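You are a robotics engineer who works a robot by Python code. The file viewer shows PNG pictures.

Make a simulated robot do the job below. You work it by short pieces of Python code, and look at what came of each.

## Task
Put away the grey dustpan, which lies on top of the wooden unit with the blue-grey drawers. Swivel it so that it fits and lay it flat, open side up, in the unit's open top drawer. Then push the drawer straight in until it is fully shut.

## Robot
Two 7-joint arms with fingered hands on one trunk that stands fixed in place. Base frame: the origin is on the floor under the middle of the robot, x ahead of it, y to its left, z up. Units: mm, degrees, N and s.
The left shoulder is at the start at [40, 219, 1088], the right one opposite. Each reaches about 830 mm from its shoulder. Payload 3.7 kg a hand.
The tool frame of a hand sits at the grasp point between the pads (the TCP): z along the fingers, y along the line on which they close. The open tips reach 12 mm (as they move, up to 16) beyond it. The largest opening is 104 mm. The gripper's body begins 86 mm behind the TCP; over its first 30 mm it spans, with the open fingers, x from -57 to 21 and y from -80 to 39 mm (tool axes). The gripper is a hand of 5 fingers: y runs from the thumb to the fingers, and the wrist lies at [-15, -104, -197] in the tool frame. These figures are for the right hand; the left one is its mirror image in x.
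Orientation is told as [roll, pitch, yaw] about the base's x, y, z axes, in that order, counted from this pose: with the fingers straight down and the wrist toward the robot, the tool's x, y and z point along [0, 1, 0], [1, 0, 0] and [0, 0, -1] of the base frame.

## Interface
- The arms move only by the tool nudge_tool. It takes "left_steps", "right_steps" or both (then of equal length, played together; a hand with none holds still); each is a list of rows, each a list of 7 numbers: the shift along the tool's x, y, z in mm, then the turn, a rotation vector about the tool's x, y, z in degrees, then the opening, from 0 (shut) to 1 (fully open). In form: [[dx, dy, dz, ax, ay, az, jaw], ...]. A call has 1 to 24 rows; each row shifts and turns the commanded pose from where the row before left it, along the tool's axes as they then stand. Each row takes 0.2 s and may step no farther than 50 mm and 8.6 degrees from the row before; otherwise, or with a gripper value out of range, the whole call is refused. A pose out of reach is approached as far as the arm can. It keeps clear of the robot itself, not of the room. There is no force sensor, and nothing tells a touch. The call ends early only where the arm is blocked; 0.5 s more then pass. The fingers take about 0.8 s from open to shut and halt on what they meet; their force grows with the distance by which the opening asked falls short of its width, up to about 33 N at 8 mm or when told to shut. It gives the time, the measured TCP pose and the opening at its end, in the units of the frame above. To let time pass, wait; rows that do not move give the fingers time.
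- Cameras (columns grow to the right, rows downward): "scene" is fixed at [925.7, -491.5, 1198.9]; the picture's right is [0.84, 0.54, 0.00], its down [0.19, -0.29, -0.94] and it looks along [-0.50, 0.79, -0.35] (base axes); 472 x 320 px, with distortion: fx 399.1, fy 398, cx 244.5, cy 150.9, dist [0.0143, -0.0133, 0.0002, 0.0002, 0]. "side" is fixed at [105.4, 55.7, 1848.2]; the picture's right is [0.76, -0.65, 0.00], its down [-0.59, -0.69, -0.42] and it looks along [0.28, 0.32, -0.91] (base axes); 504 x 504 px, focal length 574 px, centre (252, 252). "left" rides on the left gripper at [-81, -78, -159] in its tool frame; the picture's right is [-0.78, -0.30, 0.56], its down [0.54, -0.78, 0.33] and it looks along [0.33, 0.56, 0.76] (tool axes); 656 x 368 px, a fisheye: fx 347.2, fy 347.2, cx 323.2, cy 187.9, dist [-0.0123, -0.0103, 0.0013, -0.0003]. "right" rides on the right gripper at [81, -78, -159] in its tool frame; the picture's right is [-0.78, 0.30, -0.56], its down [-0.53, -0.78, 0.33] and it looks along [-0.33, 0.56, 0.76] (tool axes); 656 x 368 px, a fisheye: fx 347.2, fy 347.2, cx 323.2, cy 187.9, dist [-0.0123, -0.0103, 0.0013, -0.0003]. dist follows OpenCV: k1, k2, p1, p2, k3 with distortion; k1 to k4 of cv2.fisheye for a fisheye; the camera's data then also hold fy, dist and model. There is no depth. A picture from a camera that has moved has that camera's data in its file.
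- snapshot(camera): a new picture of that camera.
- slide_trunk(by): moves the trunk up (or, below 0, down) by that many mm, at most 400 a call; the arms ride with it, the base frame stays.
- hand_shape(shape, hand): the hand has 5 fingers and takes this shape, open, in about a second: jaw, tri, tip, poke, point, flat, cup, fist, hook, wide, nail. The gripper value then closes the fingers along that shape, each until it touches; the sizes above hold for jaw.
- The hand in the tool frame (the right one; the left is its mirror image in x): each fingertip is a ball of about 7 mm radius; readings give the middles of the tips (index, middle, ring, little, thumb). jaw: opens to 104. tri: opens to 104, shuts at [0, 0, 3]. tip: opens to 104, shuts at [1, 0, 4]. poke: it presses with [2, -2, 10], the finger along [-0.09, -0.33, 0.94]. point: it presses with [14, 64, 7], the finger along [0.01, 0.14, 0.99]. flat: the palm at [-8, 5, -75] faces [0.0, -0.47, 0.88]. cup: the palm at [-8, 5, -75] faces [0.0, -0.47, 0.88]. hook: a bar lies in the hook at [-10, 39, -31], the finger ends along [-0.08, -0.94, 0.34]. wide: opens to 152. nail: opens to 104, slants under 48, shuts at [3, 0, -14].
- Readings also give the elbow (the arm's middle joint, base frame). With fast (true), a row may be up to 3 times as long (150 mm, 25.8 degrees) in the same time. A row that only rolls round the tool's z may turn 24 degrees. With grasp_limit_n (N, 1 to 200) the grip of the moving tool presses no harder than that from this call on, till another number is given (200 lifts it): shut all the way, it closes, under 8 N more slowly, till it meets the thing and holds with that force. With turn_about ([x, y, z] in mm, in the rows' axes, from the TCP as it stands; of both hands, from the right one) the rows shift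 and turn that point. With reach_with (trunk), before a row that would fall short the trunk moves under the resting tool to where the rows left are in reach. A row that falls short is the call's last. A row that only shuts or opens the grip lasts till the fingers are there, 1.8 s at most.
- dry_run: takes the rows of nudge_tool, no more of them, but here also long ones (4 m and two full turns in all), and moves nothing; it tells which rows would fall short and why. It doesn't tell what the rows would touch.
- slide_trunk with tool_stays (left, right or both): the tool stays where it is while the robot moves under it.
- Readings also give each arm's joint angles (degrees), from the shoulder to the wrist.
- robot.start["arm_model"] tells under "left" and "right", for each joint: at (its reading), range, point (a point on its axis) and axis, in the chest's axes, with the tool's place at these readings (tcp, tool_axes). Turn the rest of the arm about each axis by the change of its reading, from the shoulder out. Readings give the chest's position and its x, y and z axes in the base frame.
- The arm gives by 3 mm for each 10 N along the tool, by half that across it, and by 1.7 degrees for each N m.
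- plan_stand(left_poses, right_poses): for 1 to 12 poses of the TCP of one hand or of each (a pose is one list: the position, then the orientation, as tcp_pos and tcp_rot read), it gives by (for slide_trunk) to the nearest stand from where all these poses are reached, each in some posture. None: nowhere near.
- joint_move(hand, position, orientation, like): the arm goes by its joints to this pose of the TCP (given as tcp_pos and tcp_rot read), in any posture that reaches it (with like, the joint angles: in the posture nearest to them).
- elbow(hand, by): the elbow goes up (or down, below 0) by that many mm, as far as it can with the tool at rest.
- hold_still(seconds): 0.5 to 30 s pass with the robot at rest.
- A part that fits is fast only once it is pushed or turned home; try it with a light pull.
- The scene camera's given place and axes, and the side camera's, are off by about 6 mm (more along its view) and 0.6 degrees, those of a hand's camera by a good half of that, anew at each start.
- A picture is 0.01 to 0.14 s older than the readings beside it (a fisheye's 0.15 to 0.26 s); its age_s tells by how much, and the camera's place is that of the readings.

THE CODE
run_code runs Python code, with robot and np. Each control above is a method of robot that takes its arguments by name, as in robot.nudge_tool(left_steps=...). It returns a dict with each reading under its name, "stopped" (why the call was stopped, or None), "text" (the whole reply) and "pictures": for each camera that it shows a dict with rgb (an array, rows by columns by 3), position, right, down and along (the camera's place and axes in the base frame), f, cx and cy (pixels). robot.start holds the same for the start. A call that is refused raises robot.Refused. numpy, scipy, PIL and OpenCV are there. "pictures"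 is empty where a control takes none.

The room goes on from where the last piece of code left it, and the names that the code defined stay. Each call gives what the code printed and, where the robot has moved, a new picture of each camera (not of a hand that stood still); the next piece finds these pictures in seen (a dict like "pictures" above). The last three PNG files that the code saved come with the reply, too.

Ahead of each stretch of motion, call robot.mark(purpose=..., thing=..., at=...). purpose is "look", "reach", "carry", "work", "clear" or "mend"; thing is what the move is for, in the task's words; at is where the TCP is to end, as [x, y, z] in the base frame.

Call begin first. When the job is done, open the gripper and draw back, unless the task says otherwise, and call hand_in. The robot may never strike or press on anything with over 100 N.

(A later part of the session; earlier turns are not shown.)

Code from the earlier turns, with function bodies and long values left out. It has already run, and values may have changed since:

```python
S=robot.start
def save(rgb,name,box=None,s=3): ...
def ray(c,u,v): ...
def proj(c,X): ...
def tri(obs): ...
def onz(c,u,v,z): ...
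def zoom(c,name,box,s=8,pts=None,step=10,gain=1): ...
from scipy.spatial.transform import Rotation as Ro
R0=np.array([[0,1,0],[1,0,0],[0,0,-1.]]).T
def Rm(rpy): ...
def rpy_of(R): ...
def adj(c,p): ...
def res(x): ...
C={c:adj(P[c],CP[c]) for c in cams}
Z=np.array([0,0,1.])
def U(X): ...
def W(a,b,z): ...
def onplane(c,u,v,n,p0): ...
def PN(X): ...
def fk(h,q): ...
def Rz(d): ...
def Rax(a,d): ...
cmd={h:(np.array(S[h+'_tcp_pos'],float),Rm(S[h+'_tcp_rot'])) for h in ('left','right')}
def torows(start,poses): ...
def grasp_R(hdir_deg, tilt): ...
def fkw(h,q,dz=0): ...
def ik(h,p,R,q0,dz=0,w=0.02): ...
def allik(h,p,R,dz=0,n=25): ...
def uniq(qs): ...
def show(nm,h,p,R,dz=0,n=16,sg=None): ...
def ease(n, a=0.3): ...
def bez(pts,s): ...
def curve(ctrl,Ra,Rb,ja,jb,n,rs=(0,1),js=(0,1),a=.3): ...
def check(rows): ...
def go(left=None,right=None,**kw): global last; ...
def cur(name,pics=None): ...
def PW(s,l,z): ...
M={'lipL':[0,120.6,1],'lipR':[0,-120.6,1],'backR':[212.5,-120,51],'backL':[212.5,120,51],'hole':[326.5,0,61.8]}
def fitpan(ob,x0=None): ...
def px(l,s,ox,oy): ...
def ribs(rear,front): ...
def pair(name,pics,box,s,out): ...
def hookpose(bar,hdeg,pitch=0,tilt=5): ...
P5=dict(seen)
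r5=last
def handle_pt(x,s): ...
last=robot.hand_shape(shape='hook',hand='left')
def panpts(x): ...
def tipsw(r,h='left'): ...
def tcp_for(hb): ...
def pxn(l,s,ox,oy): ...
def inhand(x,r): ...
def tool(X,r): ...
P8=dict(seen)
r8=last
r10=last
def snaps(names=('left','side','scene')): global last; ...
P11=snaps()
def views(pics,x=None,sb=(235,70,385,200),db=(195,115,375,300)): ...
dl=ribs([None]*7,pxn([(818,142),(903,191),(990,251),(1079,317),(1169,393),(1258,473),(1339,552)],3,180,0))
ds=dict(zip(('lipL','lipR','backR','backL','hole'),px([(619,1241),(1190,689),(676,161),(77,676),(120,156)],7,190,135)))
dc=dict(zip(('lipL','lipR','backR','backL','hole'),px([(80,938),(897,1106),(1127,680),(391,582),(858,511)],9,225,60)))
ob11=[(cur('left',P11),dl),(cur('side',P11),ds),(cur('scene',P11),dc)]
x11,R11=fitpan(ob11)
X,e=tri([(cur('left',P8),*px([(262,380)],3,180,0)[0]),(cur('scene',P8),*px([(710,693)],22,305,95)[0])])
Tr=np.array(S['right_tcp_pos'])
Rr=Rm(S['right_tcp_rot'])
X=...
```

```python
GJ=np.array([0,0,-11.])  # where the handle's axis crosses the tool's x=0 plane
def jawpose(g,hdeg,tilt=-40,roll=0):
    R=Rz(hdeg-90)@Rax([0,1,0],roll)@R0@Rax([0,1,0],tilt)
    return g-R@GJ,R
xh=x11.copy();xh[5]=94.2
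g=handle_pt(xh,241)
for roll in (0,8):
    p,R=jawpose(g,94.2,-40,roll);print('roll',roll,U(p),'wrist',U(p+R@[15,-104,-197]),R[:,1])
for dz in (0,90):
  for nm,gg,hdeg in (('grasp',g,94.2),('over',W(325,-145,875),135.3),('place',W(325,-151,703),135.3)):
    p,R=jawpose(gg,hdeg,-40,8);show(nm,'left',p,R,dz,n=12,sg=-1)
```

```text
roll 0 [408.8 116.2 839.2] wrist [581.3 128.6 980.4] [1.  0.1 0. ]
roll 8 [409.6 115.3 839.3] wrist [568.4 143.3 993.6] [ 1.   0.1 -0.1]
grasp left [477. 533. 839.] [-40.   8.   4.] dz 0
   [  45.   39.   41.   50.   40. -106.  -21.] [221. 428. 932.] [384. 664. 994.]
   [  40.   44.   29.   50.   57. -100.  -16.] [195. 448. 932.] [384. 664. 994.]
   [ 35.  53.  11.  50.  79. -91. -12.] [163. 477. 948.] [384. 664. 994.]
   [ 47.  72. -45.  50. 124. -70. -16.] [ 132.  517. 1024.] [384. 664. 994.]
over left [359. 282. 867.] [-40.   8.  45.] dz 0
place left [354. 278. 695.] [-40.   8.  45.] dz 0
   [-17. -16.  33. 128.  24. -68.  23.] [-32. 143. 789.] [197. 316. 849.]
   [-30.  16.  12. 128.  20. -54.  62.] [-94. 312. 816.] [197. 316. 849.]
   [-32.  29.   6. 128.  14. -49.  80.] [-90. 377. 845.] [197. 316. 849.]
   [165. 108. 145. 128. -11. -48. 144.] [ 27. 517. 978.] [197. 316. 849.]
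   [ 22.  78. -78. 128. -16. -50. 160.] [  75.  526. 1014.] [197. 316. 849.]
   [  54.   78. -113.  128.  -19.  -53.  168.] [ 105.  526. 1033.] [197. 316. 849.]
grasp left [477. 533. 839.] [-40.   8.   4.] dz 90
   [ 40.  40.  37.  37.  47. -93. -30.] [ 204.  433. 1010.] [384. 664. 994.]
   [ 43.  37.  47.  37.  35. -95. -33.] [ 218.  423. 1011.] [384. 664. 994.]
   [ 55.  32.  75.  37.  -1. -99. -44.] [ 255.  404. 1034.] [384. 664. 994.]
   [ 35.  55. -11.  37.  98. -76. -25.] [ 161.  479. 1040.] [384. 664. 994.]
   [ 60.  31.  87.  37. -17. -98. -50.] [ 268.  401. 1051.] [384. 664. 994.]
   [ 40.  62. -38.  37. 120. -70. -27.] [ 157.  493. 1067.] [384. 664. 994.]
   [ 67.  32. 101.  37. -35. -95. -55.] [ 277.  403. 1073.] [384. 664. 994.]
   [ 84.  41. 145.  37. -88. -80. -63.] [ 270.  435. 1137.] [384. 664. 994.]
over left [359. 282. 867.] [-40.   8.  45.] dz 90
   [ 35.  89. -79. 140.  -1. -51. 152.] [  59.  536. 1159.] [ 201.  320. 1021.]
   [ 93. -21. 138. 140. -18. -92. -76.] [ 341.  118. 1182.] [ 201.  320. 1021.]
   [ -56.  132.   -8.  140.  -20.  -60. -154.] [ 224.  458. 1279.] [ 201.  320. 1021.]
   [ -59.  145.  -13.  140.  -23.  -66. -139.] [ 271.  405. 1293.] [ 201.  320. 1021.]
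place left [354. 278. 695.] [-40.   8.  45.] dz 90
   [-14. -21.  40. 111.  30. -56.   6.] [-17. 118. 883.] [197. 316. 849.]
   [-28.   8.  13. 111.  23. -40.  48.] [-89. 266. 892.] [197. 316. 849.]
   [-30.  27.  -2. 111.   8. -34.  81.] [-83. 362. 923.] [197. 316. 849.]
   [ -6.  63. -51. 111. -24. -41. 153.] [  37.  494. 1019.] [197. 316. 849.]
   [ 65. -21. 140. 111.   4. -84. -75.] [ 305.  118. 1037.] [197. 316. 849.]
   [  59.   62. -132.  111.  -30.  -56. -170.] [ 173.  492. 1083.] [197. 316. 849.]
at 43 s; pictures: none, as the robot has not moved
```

```python
for roll in (12,):
  for nm,gg,hdeg in (('grasp',g,94.2),('mid',W(330,20,880),25),('over',W(232,-148,880),-44.7),('place',W(232,-151,703),-44.7)):
    p,R=jawpose(gg,hdeg,-40,roll);show(nm,'left',p,R,0,n=14,sg=-1);print('   wrist',U(p+R@[15,-104,-197]),'cam',U(p+R@[-81,-78,-159]))
for dz in (140,):
  for nm,gg,hdeg in (('grasp',g,94.2),('over',W(318,-140,872),135.3),('place',W(318,-151,703),135.3)):
    p,R=jawpose(gg,hdeg,-40,12);show(nm,'left',p,R,dz,n=14,sg=-1)
```

```text
grasp left [477. 533. 839.] [-40.  12.   4.] dz 0
   [  47.   41.   36.   47.   41. -106.  -19.] [221. 435. 942.] [394. 665. 999.]
   [  44.   43.   30.   47.   49. -103.  -16.] [209. 445. 942.] [394. 665. 999.]
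   [  68.   29.   77.   47.  -19. -110.  -42.] [290. 391. 993.] [394. 665. 999.]
   [ 43.  66. -27.  47. 107. -80. -11.] [ 148.  505. 1001.] [394. 665. 999.]
   [  72.   29.   83.   47.  -27. -109.  -45.] [ 296.  389. 1006.] [394. 665. 999.]
   [ 68.  73. -77.  47. 135. -69. -17.] [ 146.  517. 1051.] [394. 665. 999.]
   [ 96.  34. 125.  47. -84. -90. -59.] [ 294.  410. 1105.] [394. 665. 999.]
   wrist [561.6 151.1 999.2] cam [ 466.6  111.  1025.6]
mid left [460. 407. 872.] [-40.  12. -65.] dz 0
   [  82.   43.  -84.   25.  122. -113.  -60.] [ 284.  422. 1058.] [ 554.  532. 1032.]
   wrist [ 354.   168.6 1031.6] cam [ 357.8   65.6 1058. ]
over left [415. 227. 872.] [ -40.   12. -135.] dz 0
   [  91.   28. -104.   68.  123. -113.  -75.] [ 330.  349. 1090.] [ 564.  181. 1032.]
   wrist [ 101.   -73.9 1031.6] cam [ 198.9 -106.1 1058. ]
place left [412. 225. 695.] [ -40.   12. -135.] dz 0
   [  61.   18.  -77.   48.   87. -113.  -86.] [310. 302. 943.] [562. 179. 855.]
   [  69.   19.  -99.   48.  106. -104.  -87.] [326. 303. 978.] [562. 179. 855.]
   wrist [101.  -76.9 854.6] cam [ 198.9 -109.1  881. ]
grasp left [477. 533. 839.] [-40.  12.   4.] dz 140
   [ 53.  45.  32.   8.  41. -80. -41.] [ 223.  450. 1110.] [ 393.  663. 1000.]
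   [ 52.  47.   2.   8.  71. -79. -40.] [ 223.  450. 1110.] [ 393.  663. 1000.]
   [ 58.  43.  97.   8. -28. -81. -45.] [ 224.  450. 1110.] [ 393.  663. 1000.]
   [ 59.  43. 118.   7. -49. -80. -47.] [ 223.  450. 1110.] [ 393.  663. 1000.]
   [  60.   49. -131.    8. -161.  -74.  -45.] [ 224.  450. 1110.] [ 393.  663. 1000.]
over left [367. 280. 864.] [-40.  12.  45.] dz 140
   [-15.  -6.  29. 131.  23. -77.  37.] [-23. 194. 919.] [ 217.  326. 1024.]
   [-20.  73. -22. 131.   5. -47. 134.] [  24.  521. 1128.] [ 217.  326. 1024.]
   [ -6.  79. -39. 131.   1. -46. 144.] [  47.  528. 1152.] [ 217.  326. 1024.]
   [  53.   82. -103.  131.   -5.  -47.  159.] [  87.  531. 1188.] [ 217.  326. 1024.]
   [  63.   82. -113.  131.   -6.  -47.  161.] [  93.  531. 1193.] [ 217.  326. 1024.]
   [ 91. -14. 145. 131. -18. -85. -80.] [ 351.  152. 1219.] [ 217.  326. 1024.]
place left [359. 273. 695.] [-40.  12.  45.] dz 140
   [-25.  13.   7. 100.  24. -34.  53.] [-70. 292. 940.] [209. 318. 855.]
   [-25.  23.  -2. 100.  15. -30.  73.] [-65. 342. 955.] [209. 318. 855.]
   [-20.  42. -23. 100.  -7. -28. 117.] [-24. 426. 996.] [209. 318. 855.]
   [  2.  58. -60. 100. -25. -35. 158.] [  56.  479. 1046.] [209. 318. 855.]
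   [ 58. -21. 136. 100.   4. -77. -70.] [ 287.  119. 1056.] [209. 318. 855.]
   [  44.   59. -116.  100.  -32.  -47. -170.] [ 159.  481. 1093.] [209. 318. 855.]
   [  63.   49. -145.  100.  -30.  -55. -153.] [ 225.  452. 1116.] [209. 318. 855.]
at 43 s; pictures: none, as the robot has not moved
```

```python
def plan(roll,tilt=-40,aa=312):
    pgj,Rj=jawpose(g,94.2,tilt,roll)
    po,Ro_=jawpose(W(aa,-140,875),135.3,tilt,roll)
    pl,_=jawpose(W(aa,-151,703),135.3,tilt,roll)
    return [(pgj+55*Z,Rj,1),(pgj,Rj,.4),(pgj+32*Z,Rj,0),((pgj+po)/2+16*Z,Rz(20)@Rj,0),(po,Ro_,0),(pl,Ro_,0),(pl+100*Z,Ro_,.5)]
for roll in (12,18,24):
    w=plan(roll);print(roll,robot.dry_run(left_steps=torows(cmd['left'],w))['text'].split('\n')[0])
    q=np.array(r10['left_joint angles'])
    for dz in (0,70):
        q=np.array(r10['left_joint angles']);prev=cmd['left'];out=[]
        for p,R,j in w:
            rv=Ro.from_matrix(prev[1].T@R).as_rotvec()
            for f in np.linspace(0,1,5)[1:]:
                q,e=ik('left',prev[0]+(p-prev[0])*f,prev[1]@Ro.from_rotvec(rv*f).as_matrix(),q,dz)
            prev=(p,R);out.append((q.round(0).tolist(),round(e,1)))
        print(' dz',dz,out[1],out[4],out[5])
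```

```text
12 left hand would fall short: row 5 (row 5: joint 4 at its end (1 is at the shoulder); short by 12.0 mm and 2.0 degrees; another posture of the arm reaches the last pose; with reach_with the robot looks for a place from which the rows are in reach)
 dz 0 ([40.0, 51.0, 12.0, 47.0, 71.0, -95.0, -12.0], np.float64(0.0)) ([2.0, 17.0, 26.0, 142.0, 35.0, -106.0, 63.0], np.float64(14.3)) ([-22.0, 2.0, 20.0, 127.0, 23.0, -65.0, 47.0], np.float64(0.0))
 dz 70 ([39.0, 49.0, 11.0, 37.0, 71.0, -89.0, -21.0], np.float64(0.0)) ([-13.0, 9.0, 23.0, 140.0, 26.0, -88.0, 57.0], np.float64(0.0)) ([-24.0, 2.0, 17.0, 115.0, 24.0, -51.0, 43.0], np.float64(0.0))
18 every row is in reach
 dz 0 ([47.0, 51.0, 7.0, 41.0, 67.0, -98.0, -10.0], np.float64(0.0)) ([2.0, 20.0, 25.0, 142.0, 39.0, -108.0, 70.0], np.float64(4.7)) ([-21.0, 8.0, 19.0, 126.0, 27.0, -70.0, 54.0], np.float64(0.0))
 dz 70 ([46.0, 49.0, 6.0, 30.0, 67.0, -91.0, -20.0], np.float64(0.0)) ([-10.0, 14.0, 23.0, 138.0, 31.0, -92.0, 62.0], np.float64(0.0)) ([-22.0, 5.0, 17.0, 114.0, 27.0, -58.0, 47.0], np.float64(0.0))
24 every row is in reach
 dz 0 ([55.0, 51.0, 1.0, 32.0, 63.0, -101.0, -11.0], np.float64(0.0)) ([3.0, 22.0, 25.0, 140.0, 43.0, -112.0, 75.0], np.float64(0.0)) ([-18.0, 10.0, 19.0, 125.0, 31.0, -76.0, 57.0], np.float64(0.0))
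 dz 70 ([59.0, 48.0, -2.0, 15.0, 60.0, -91.0, -23.0], np.float64(0.0)) ([-8.0, 16.0, 23.0, 136.0, 36.0, -97.0, 66.0], np.float64(0.0)) ([-20.0, 7.0, 18.0, 113.0, 30.0, -64.0, 50.0], np.float64(0.0))
at 49 s; pictures: scene, left, side
```

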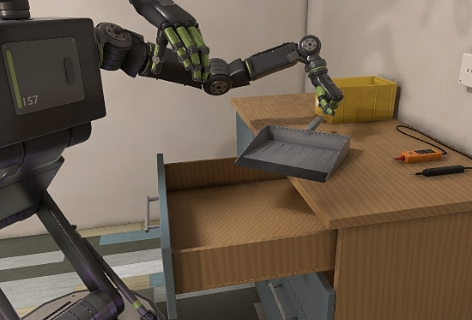

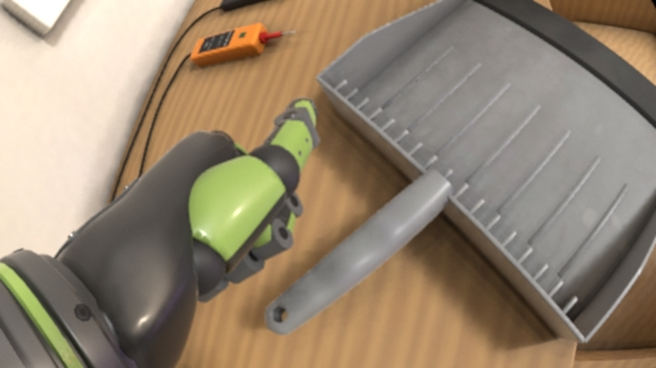

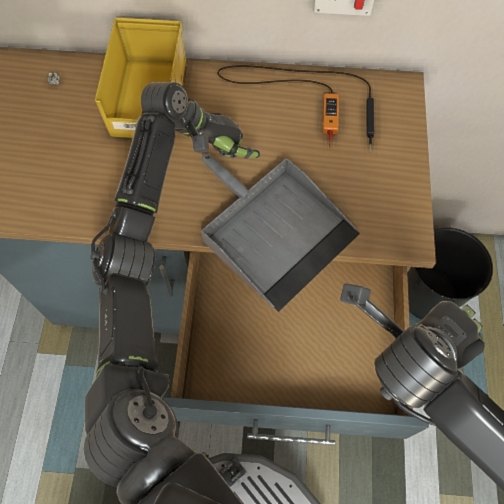

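```python
TILT,ROLL=-39,17
pgj,Rj=jawpose(g,94.2,TILT,ROLL)
up=Rz(4.2)@Rax([0,1,0],ROLL)@Z
prej=pgj+62*up
print(U(prej),prej,up)
robot.mark(purpose='mend',thing='grey dustpan',at=[float(x) for x in prej])
last=robot.slide_trunk(by=55);print(last['text'])
cmd['left']=(cmd['left'][0]+55*Z,cmd['left'][1]);cmd['right']=(cmd['right'][0]+55*Z,cmd['right'][1])
last=robot.hand_shape(shape='jaw',hand='left');print(last['left_tcp_pos'],last['left_fingertips'],cmd['left'][0])
p0,Ra=cmd['left']
path=curve([p0,(p0+prej)/2+8*Z,prej],Ra,Rj,1,.6,7,a=.35)
tj=np.array(last['left_fingertips'])
print(check(torows(cmd['left'],path)),[round((p+tj@R.T)[:,2].min()-7) for p,R,j in path])
```

```text
[398.6 128.  898.7] [494.  534.  898.7] [0.3 0.  1. ]
t: 50.0
left_tcp_pos: [487.2, 589.8, 907.7]
left_tcp_rot: [-9.5, 5.9, -11.4]
left_opening: 0.0
left_shape: hook
left_fingertips: [[-8.0, -0.7, -64.8], [10.1, -1.6, -67.3], [28.1, -4.4, -75.0], [43.6, -4.3, -73.7], [-38.4, 52.2, -42.8]]
left_joint angles: [46.9, 55.6, 0.5, 50.2, 63.5, -90.6, -37.2]
left_elbow: [184.3, 482.1, 1034.8]
right_tcp_pos: [421.3, 62.1, 1131.8]
right_tcp_rot: [-0.2, 0.3, 0.0]
right_opening: 103.5
right_shape: jaw
right_fingertips: [[6.4, 57.8, 3.0], [-11.4, 58.5, 3.8], [-27.8, 59.1, 0.6], [-43.0, 56.8, -19.2], [-0.5, -59.2, 2.5]]
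right_joint angles: [113.6, 8.0, -78.6, 99.6, -101.7, 101.4, -90.9]
right_elbow: [330.4, -245.8, 1271.9]
trunk travel left (down, up): [-380.0, 91.0]
chest position: [2.9, 2.3, 1143.2]
chest axes: [[1.0, 0.0, -0.002], [0.0, 1.0, -0.0027], [0.002, 0.0027, 1.0]]
[487.2, 589.8, 908.2] [[-5.6, 52.9, 4.9], [11.0, 50.2, 5.2], [27.7, 53.1, 2.5], [43.5, 43.1, -14.6], [-6.4, -53.4, 4.0]] [487.6 589.  908.3]
(7, np.float64(10.8), np.float64(7.1)) [888, 885, 880, 874, 867, 860, 858]
at 51 s; pictures: scene, right, left, side
```

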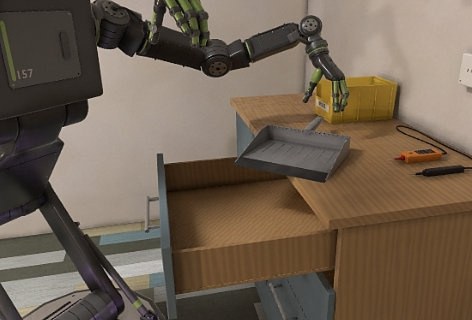

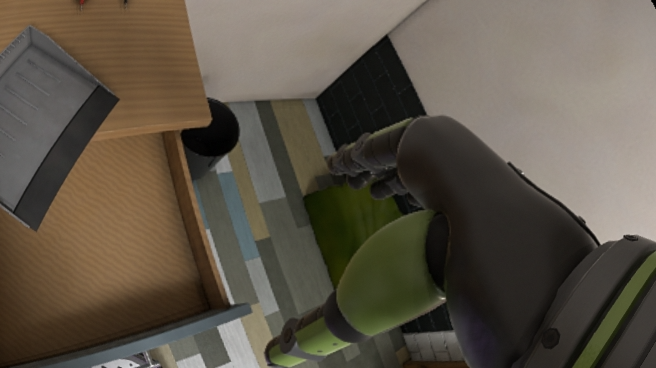

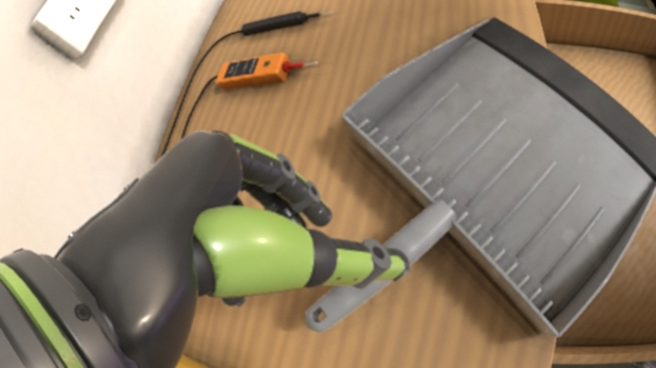

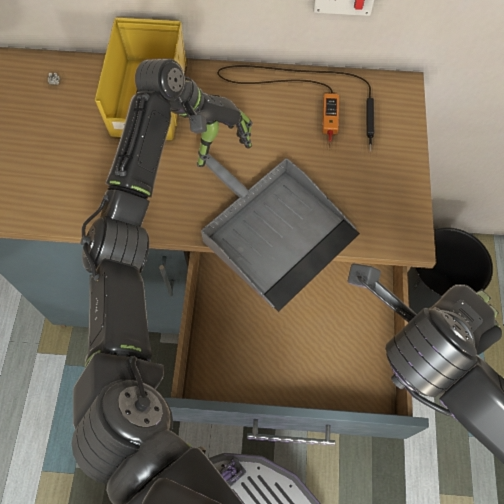

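```python
robot.mark(purpose='reach',thing='grey dustpan',at=[float(x) for x in pgj])
prej=pgj+52*up
path=curve([p0,(p0+prej)/2+14*Z,prej],Ra,Rj,1,.55,7,a=.35)
print(robot.dry_run(left_steps=torows(cmd['left'],path+plan(ROLL,TILT)[1:]))['text'].split('\n')[0])
go(left=path)
```

```text
every row is in reach
t: 52.9
left_tcp_pos: [490.3, 534.0, 890.0]
left_tcp_rot: [-39.1, 17.2, 4.3]
left_opening: 59.5
left_shape: jaw
left_fingertips: [[-6.3, 35.7, 4.3], [11.6, 35.5, 3.7], [27.4, 36.2, -0.2], [42.5, 39.0, -12.0], [0.1, -36.7, 2.3]]
left_joint angles: [50.0, 50.7, 4.3, 37.5, 66.2, -96.2, -12.1]
left_elbow: [205.6, 467.7, 1031.4]
right_tcp_pos: [422.0, 61.7, 1132.6]
right_tcp_rot: [-0.1, 0.2, 0.0]
right_opening: 103.5
right_shape: jaw
right_fingertips: [[6.4, 57.8, 3.0], [-11.4, 58.5, 3.8], [-27.8, 59.1, 0.6], [-43.0, 56.8, -19.2], [-0.5, -59.2, 2.5]]
right_joint angles: [113.6, 8.0, -78.5, 99.6, -101.7, 101.4, -90.9]
right_elbow: [326.6, -243.8, 1274.4]
left joints allow a turn about the tool's z of: [10.0, -80.0]
trunk travel left (down, up): [-380.0, 91.0]
chest position: [2.9, 2.1, 1143.2]
chest axes: [[1.0, 0.0, -0.002], [0.0, 1.0, -0.0025], [0.002, 0.0025, 1.0]]
left err [-0.8  0.3  0.8] [-0.1  0.2  0.1]
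at 53 s; pictures: scene, left, side
```

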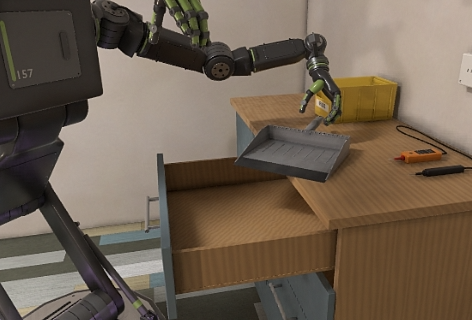

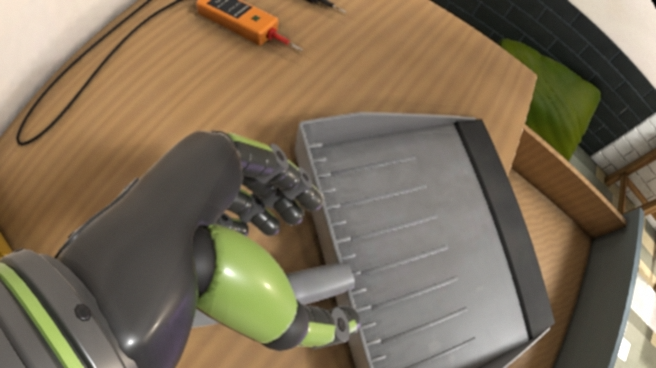

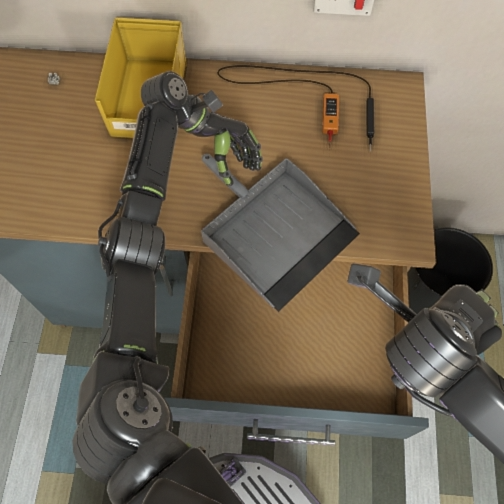

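```python
P12=dict(seen);r12=last
xf=np.array([495.5,299.6,800,0,0,94.2])
pts=panpts(xf)+list(tipsw(last))
c=cur('left');zoom(c,'a.png',(180,90,580,368),4,proj(c,pts),20)
c=cur('scene');zoom(c,'b.png',(285,60,365,145),14,proj(c,pts),gain=1.6)
c=cur('side');zoom(c,'c.png',(185,105,305,240),9,proj(c,pts),gain=1.2)
```

```text
at 53 s; pictures: a.png, b.png, c.png
```

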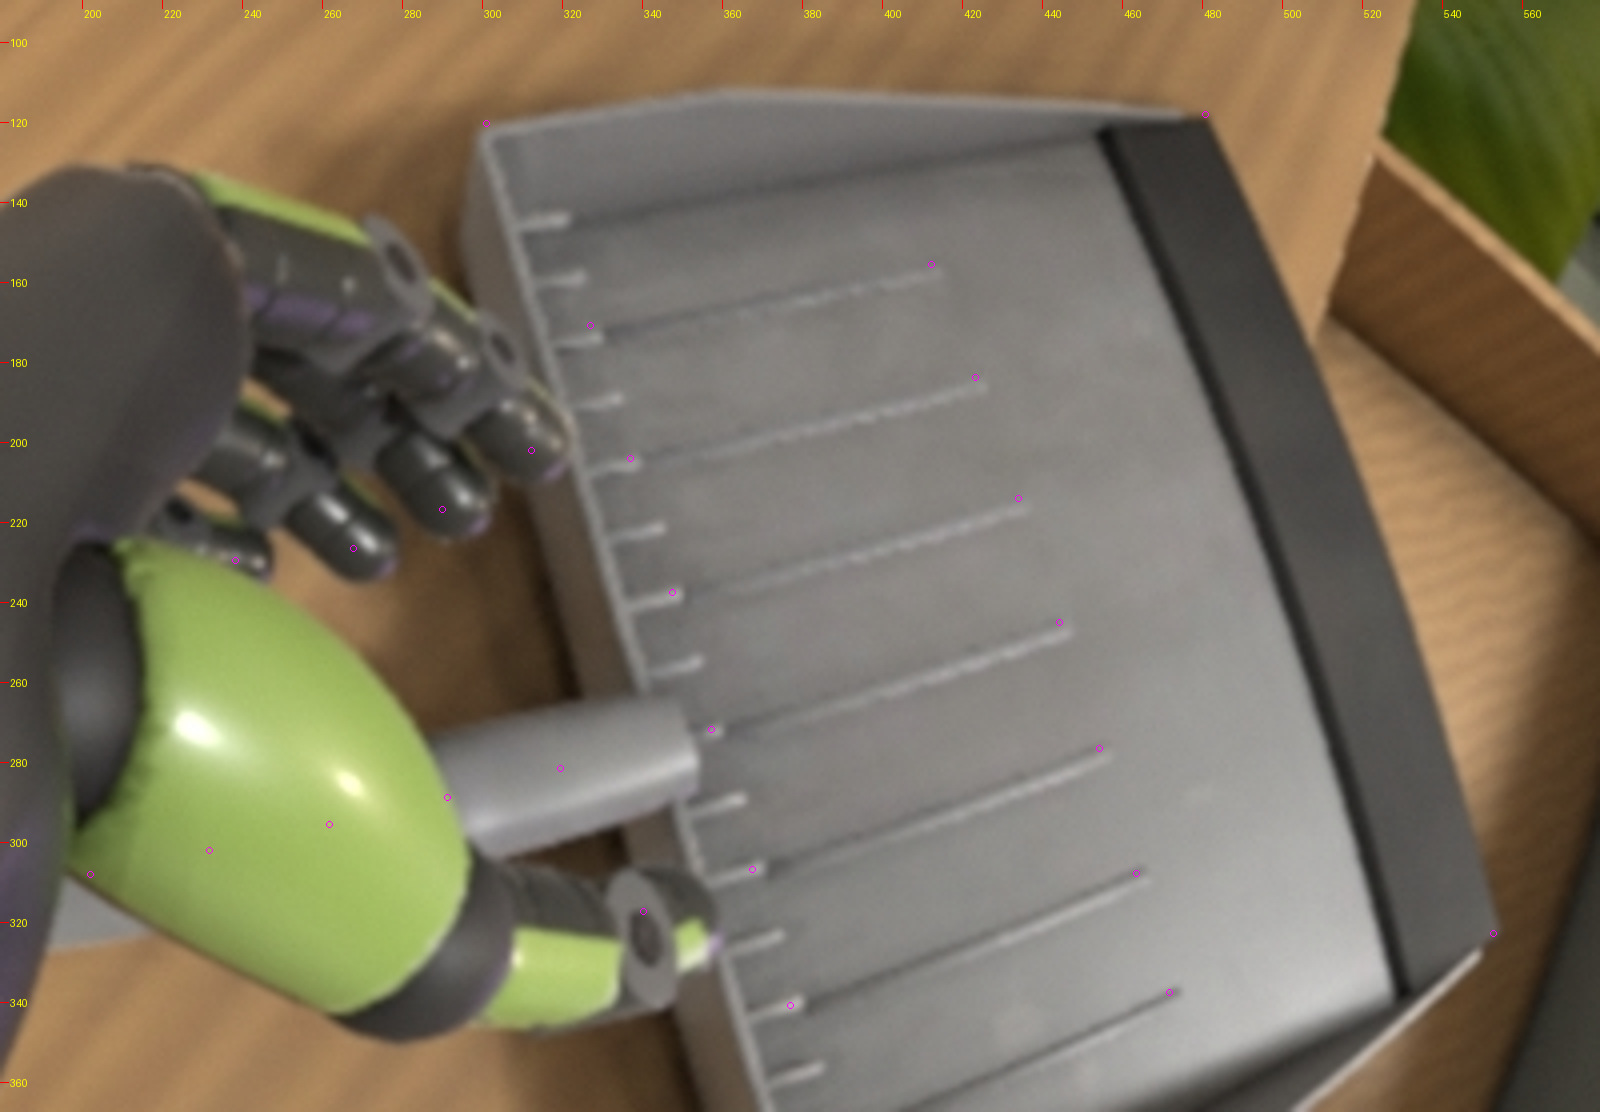

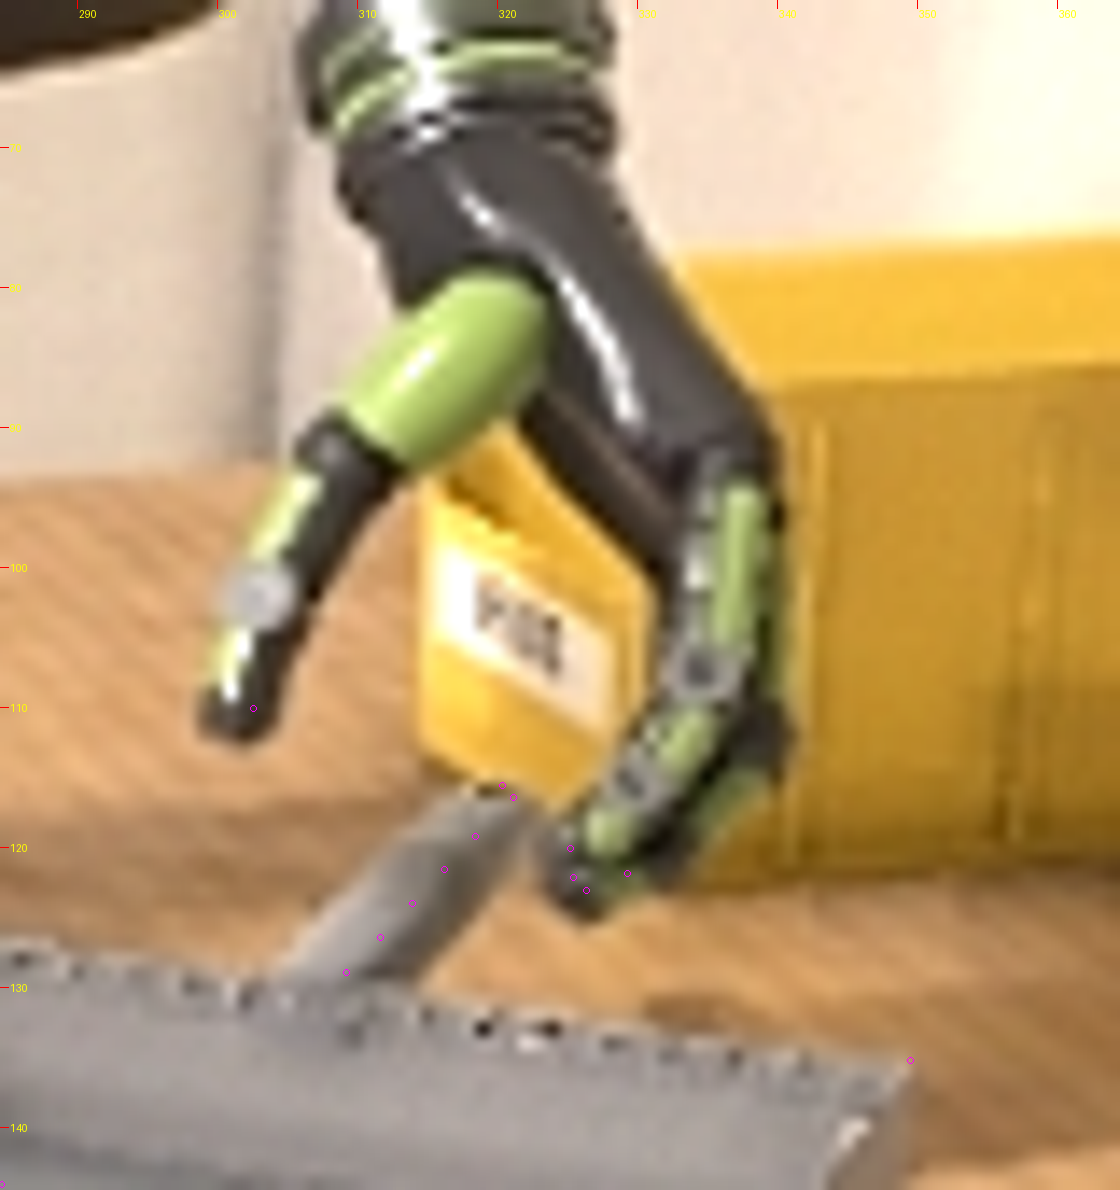

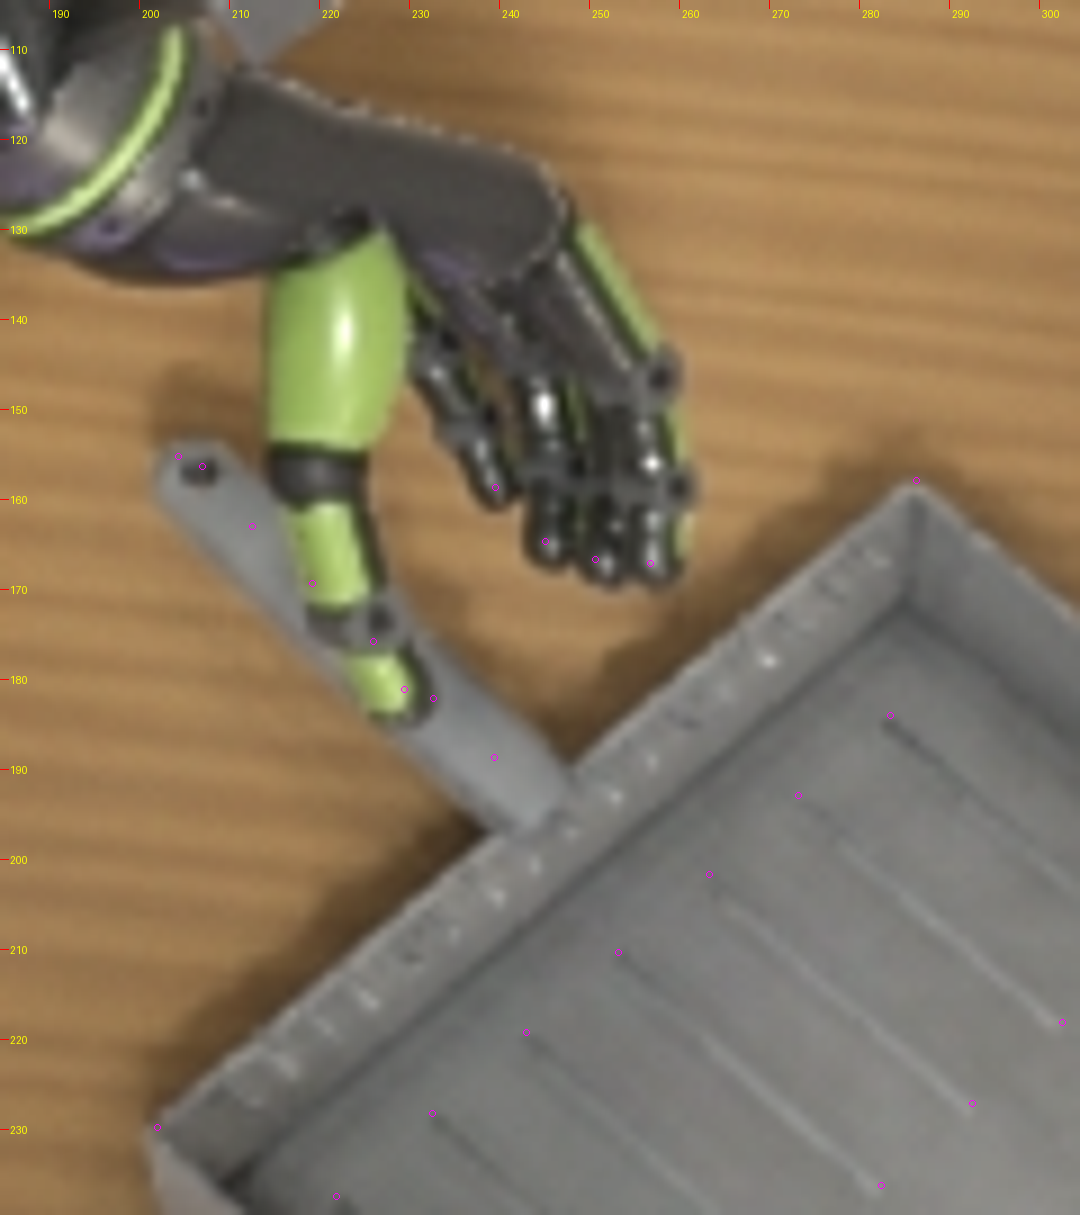

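```python
pgj2=pgj+np.array([-0.3,0,-1.5])
p0,Ra=cmd['left']
path=curve([p0,pgj2],Rj,Rj,.55,.36,6,a=.45)+[(pgj2,Rj,.36),(pgj2,Rj,0)]
robot.mark(purpose='reach',thing='grey dustpan',at=[float(x) for x in pgj2])
go(left=path)
```

```text
t: 56.0
left_tcp_pos: [475.1, 532.4, 838.7]
left_tcp_rot: [-39.1, 17.2, 4.3]
left_opening: 15.6
left_shape: jaw
left_fingertips: [[-6.6, 21.3, 3.6], [11.5, 7.1, 4.8], [27.0, 4.7, 0.6], [43.1, 6.3, -11.2], [0.1, -18.2, 2.5]]
left_joint angles: [42.0, 49.7, 7.5, 38.1, 68.0, -92.3, -15.7]
left_elbow: [192.9, 462.1, 1006.6]
right_tcp_pos: [422.3, 61.9, 1132.4]
right_tcp_rot: [-0.1, 0.2, 0.0]
right_opening: 103.5
right_shape: jaw
right_fingertips: [[6.4, 57.8, 3.0], [-11.4, 58.5, 3.8], [-27.8, 59.1, 0.6], [-43.0, 56.8, -19.2], [-0.5, -59.2, 2.5]]
right_joint angles: [113.6, 8.0, -78.5, 99.6, -101.7, 101.4, -91.0]
right_elbow: [326.6, -243.8, 1274.4]
left joints allow a turn about the tool's z of: [10.0, -90.0]
trunk travel left (down, up): [-380.0, 91.0]
chest position: [3.0, 2.2, 1143.2]
chest axes: [[1.0, 0.0, -0.0021], [0.0, 1.0, -0.0026], [0.0021, 0.0026, 1.0]]
left err [-0.6 -0.2  0.8] [-0.1  0.2  0.1]
at 56 s; pictures: scene, left, side
```

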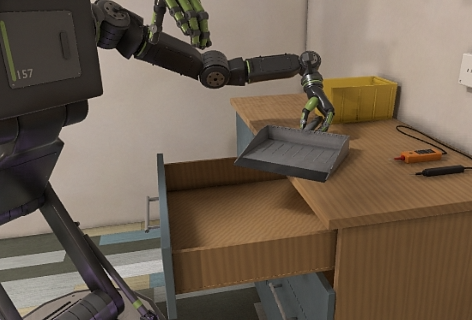

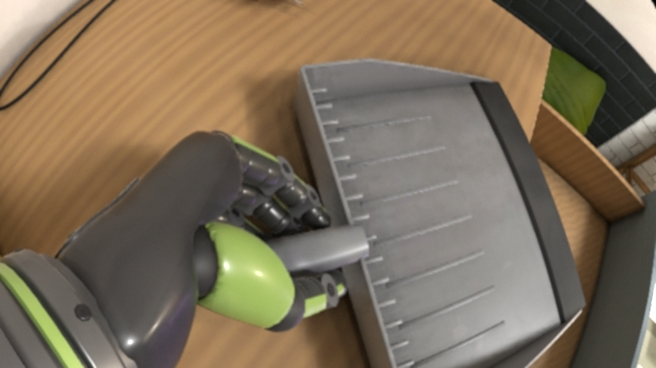

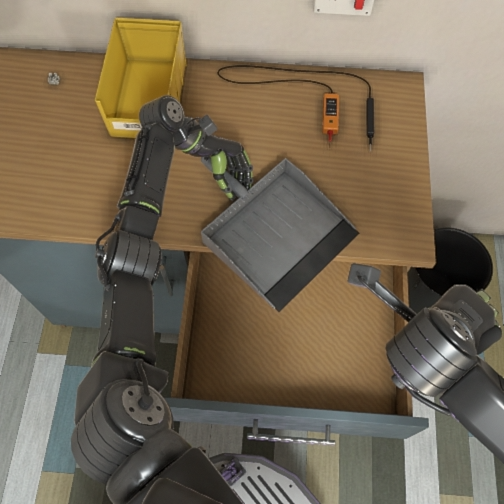

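```python
P13=snaps();r13=robot.dry_run(left_steps=[[0,0,0,0,0,0,0]]);print(r13['text'])
pts=panpts(xf)
c=cur('left',P13);zoom(c,'a.png',(180,110,420,350),6,proj(c,pts),20,gain=1.3)
c=cur('scene',P13);zoom(c,'b.png',(285,70,365,150),14,proj(c,pts),gain=1.6)
c=cur('side',P13);zoom(c,'c.png',(185,115,305,240),9,proj(c,pts),gain=1.2)
```

```text
every row is in reach
left fingertips at the last pose, as now bent (base frame): [[495.0, 528.0, 832.0], [477.0, 540.0, 827.0], [477.0, 554.0, 820.0], [476.0, 574.0, 820.0], [464.0, 531.0, 839.0]]
at 59 s; pictures: scene, left, side, a.png, b.png, c.png
```

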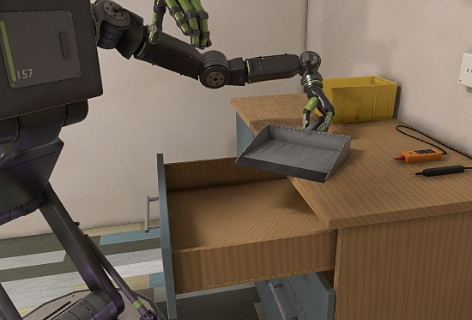

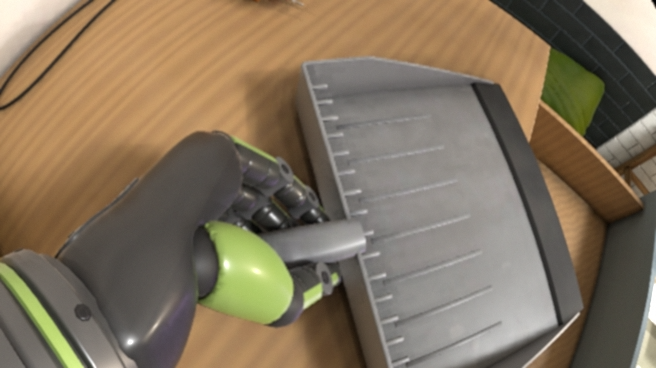

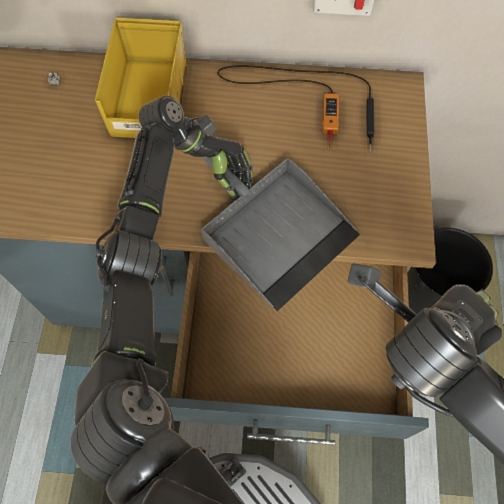

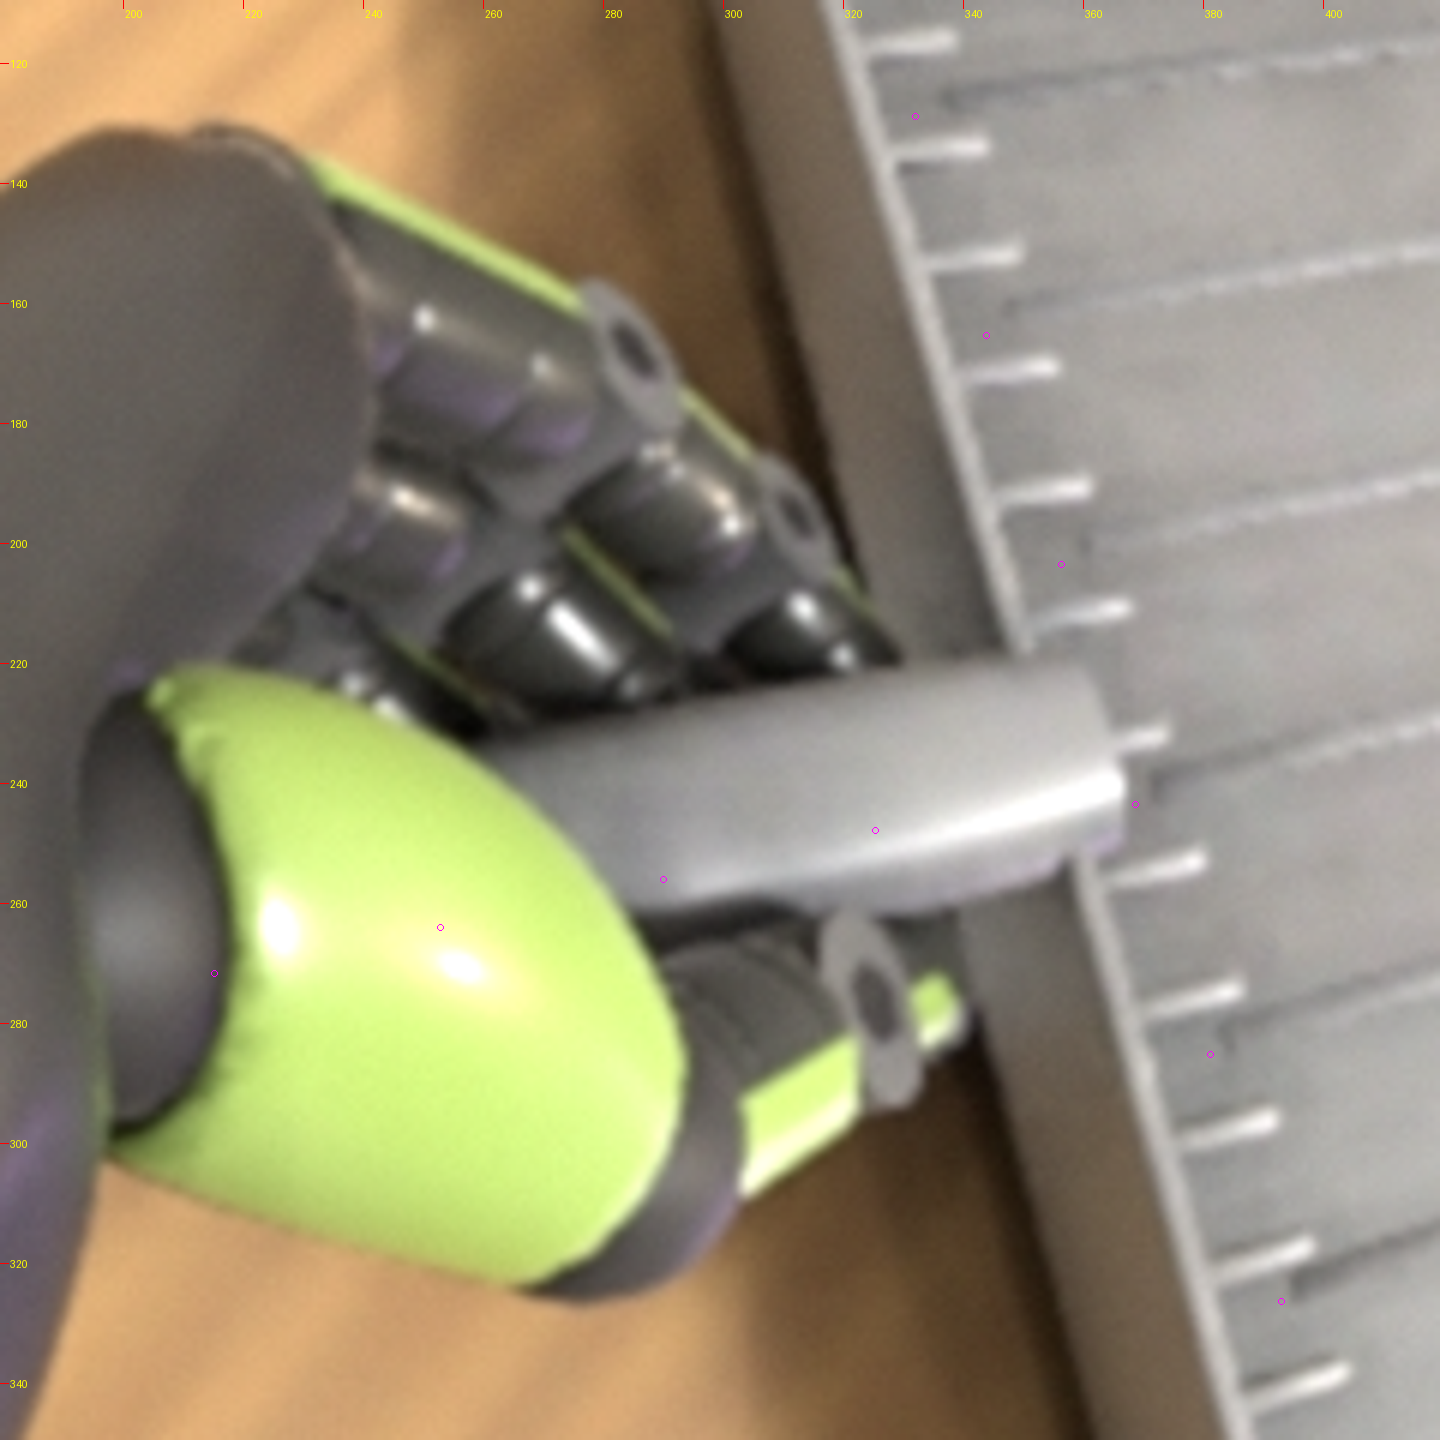

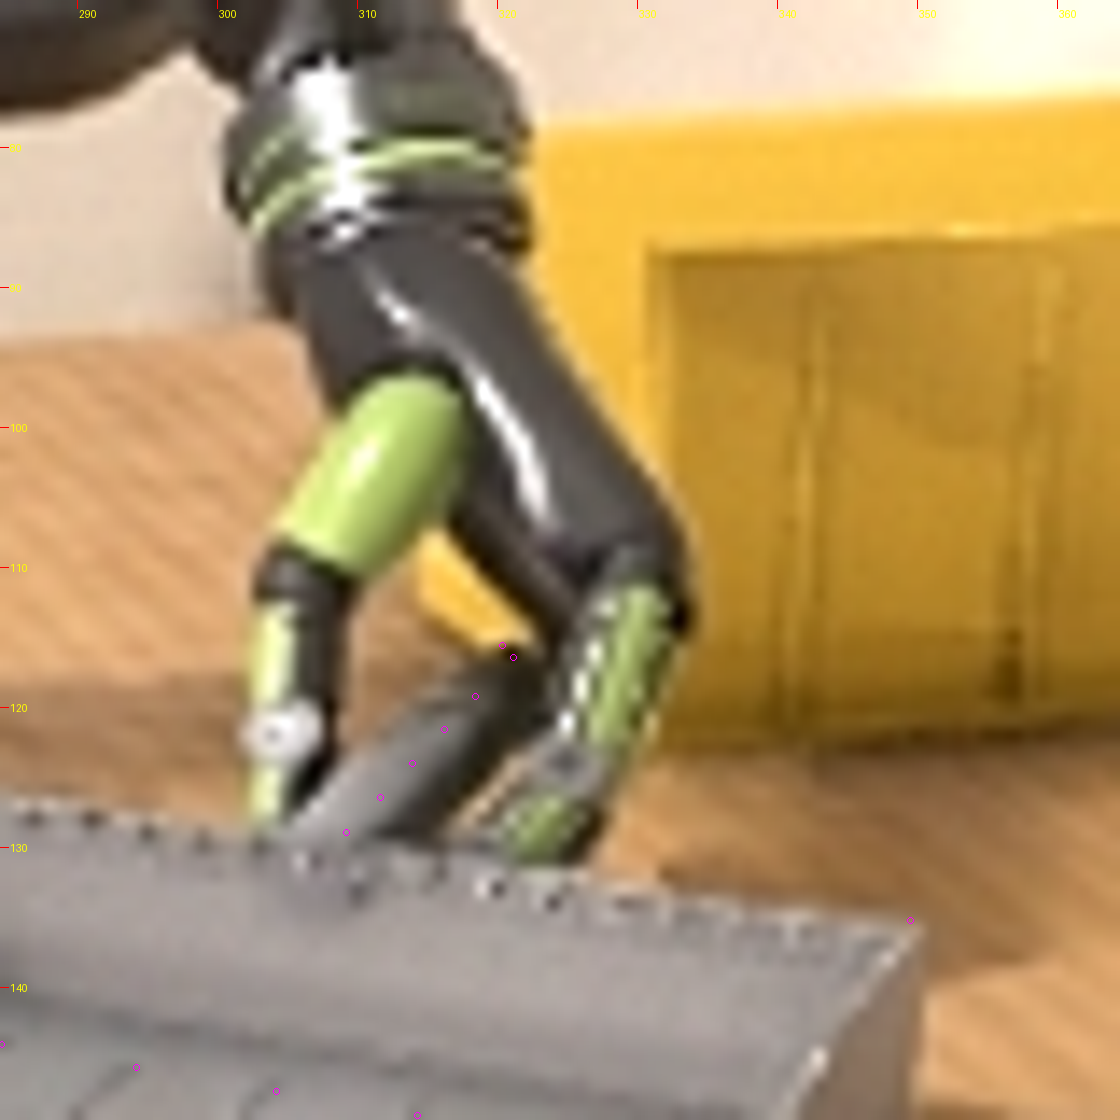

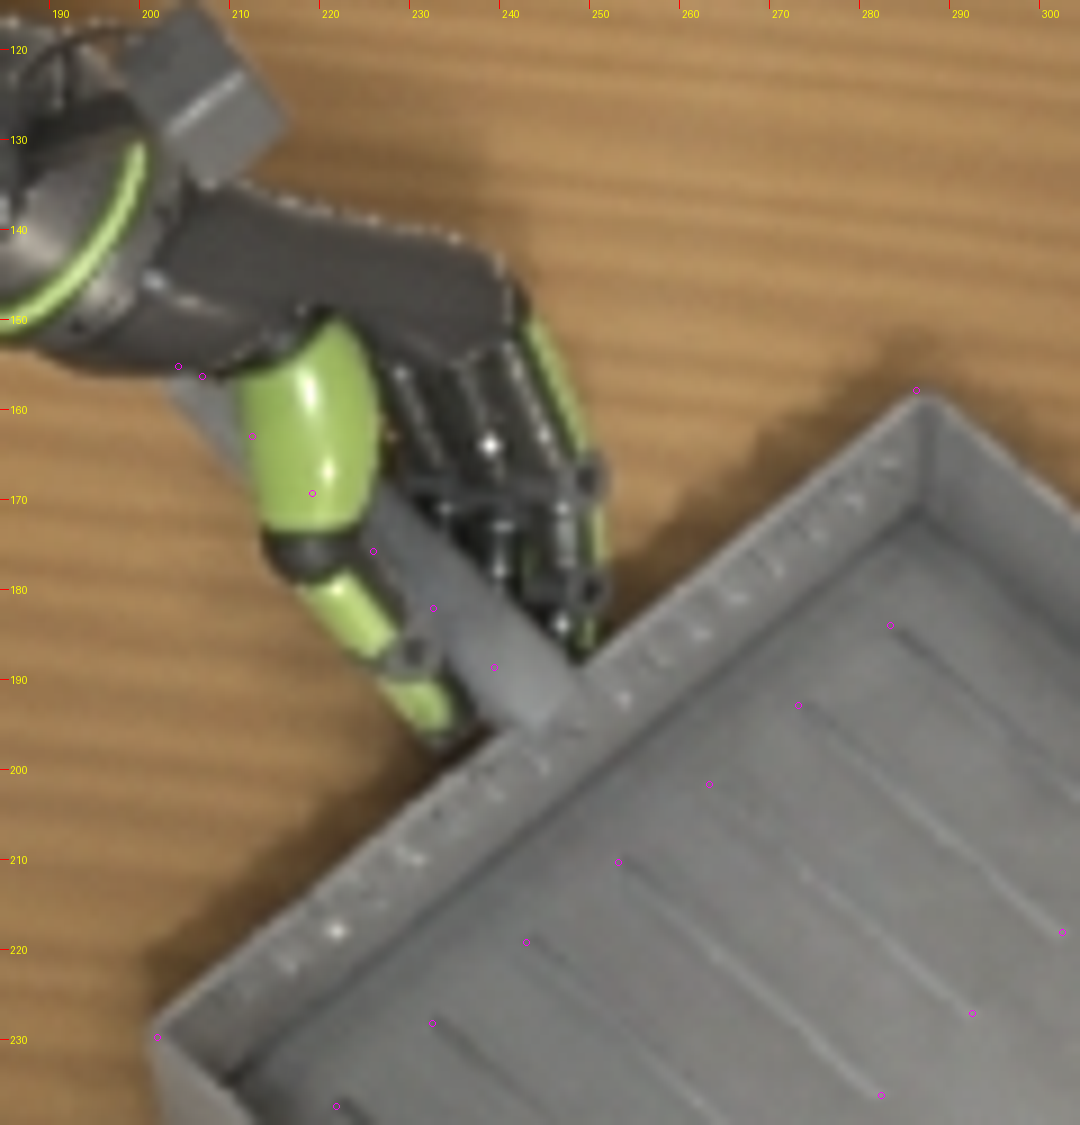

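```python
pl,Rl=jawpose(W(315,-151,703),135.3,TILT,ROLL)
robot.mark(purpose='carry',thing='grey dustpan',at=[float(x) for x in pl])
last=robot.slide_trunk(by=35);print(last['text'])
cmd['left']=(cmd['left'][0]+35*Z,cmd['left'][1]);cmd['right']=(cmd['right'][0]+35*Z,cmd['right'][1])
```

```text
t: 60.1
left_tcp_pos: [475.9, 534.1, 872.8]
left_tcp_rot: [-38.5, 17.2, 4.4]
left_opening: 10.3
left_shape: jaw
left_fingertips: [[-4.2, 21.0, 3.5], [9.7, 5.1, 2.7], [26.9, 7.8, -1.0], [41.8, 9.2, -13.4], [-0.3, -11.8, 2.2]]
left_joint angles: [41.8, 50.2, 6.2, 38.5, 69.0, -91.9, -15.3]
left_elbow: [188.4, 465.8, 1041.0]
right_tcp_pos: [421.7, 62.1, 1167.1]
right_tcp_rot: [-0.2, 0.3, 0.0]
right_opening: 103.5
right_shape: jaw
right_fingertips: [[6.4, 57.8, 3.0], [-11.4, 58.5, 3.8], [-27.8, 59.1, 0.6], [-43.0, 56.8, -19.2], [-0.5, -59.2, 2.5]]
right_joint angles: [113.8, 8.1, -78.6, 99.7, -101.5, 101.4, -90.9]
right_elbow: [328.4, -247.5, 1308.0]
trunk travel left (down, up): [-415.0, 56.0]
chest position: [3.3, 3.2, 1177.6]
chest axes: [[1.0, 0.0, -0.0024], [0.0, 1.0, -0.0029], [0.0024, 0.0029, 1.0]]
at 60 s; pictures: scene, right, left, side
```

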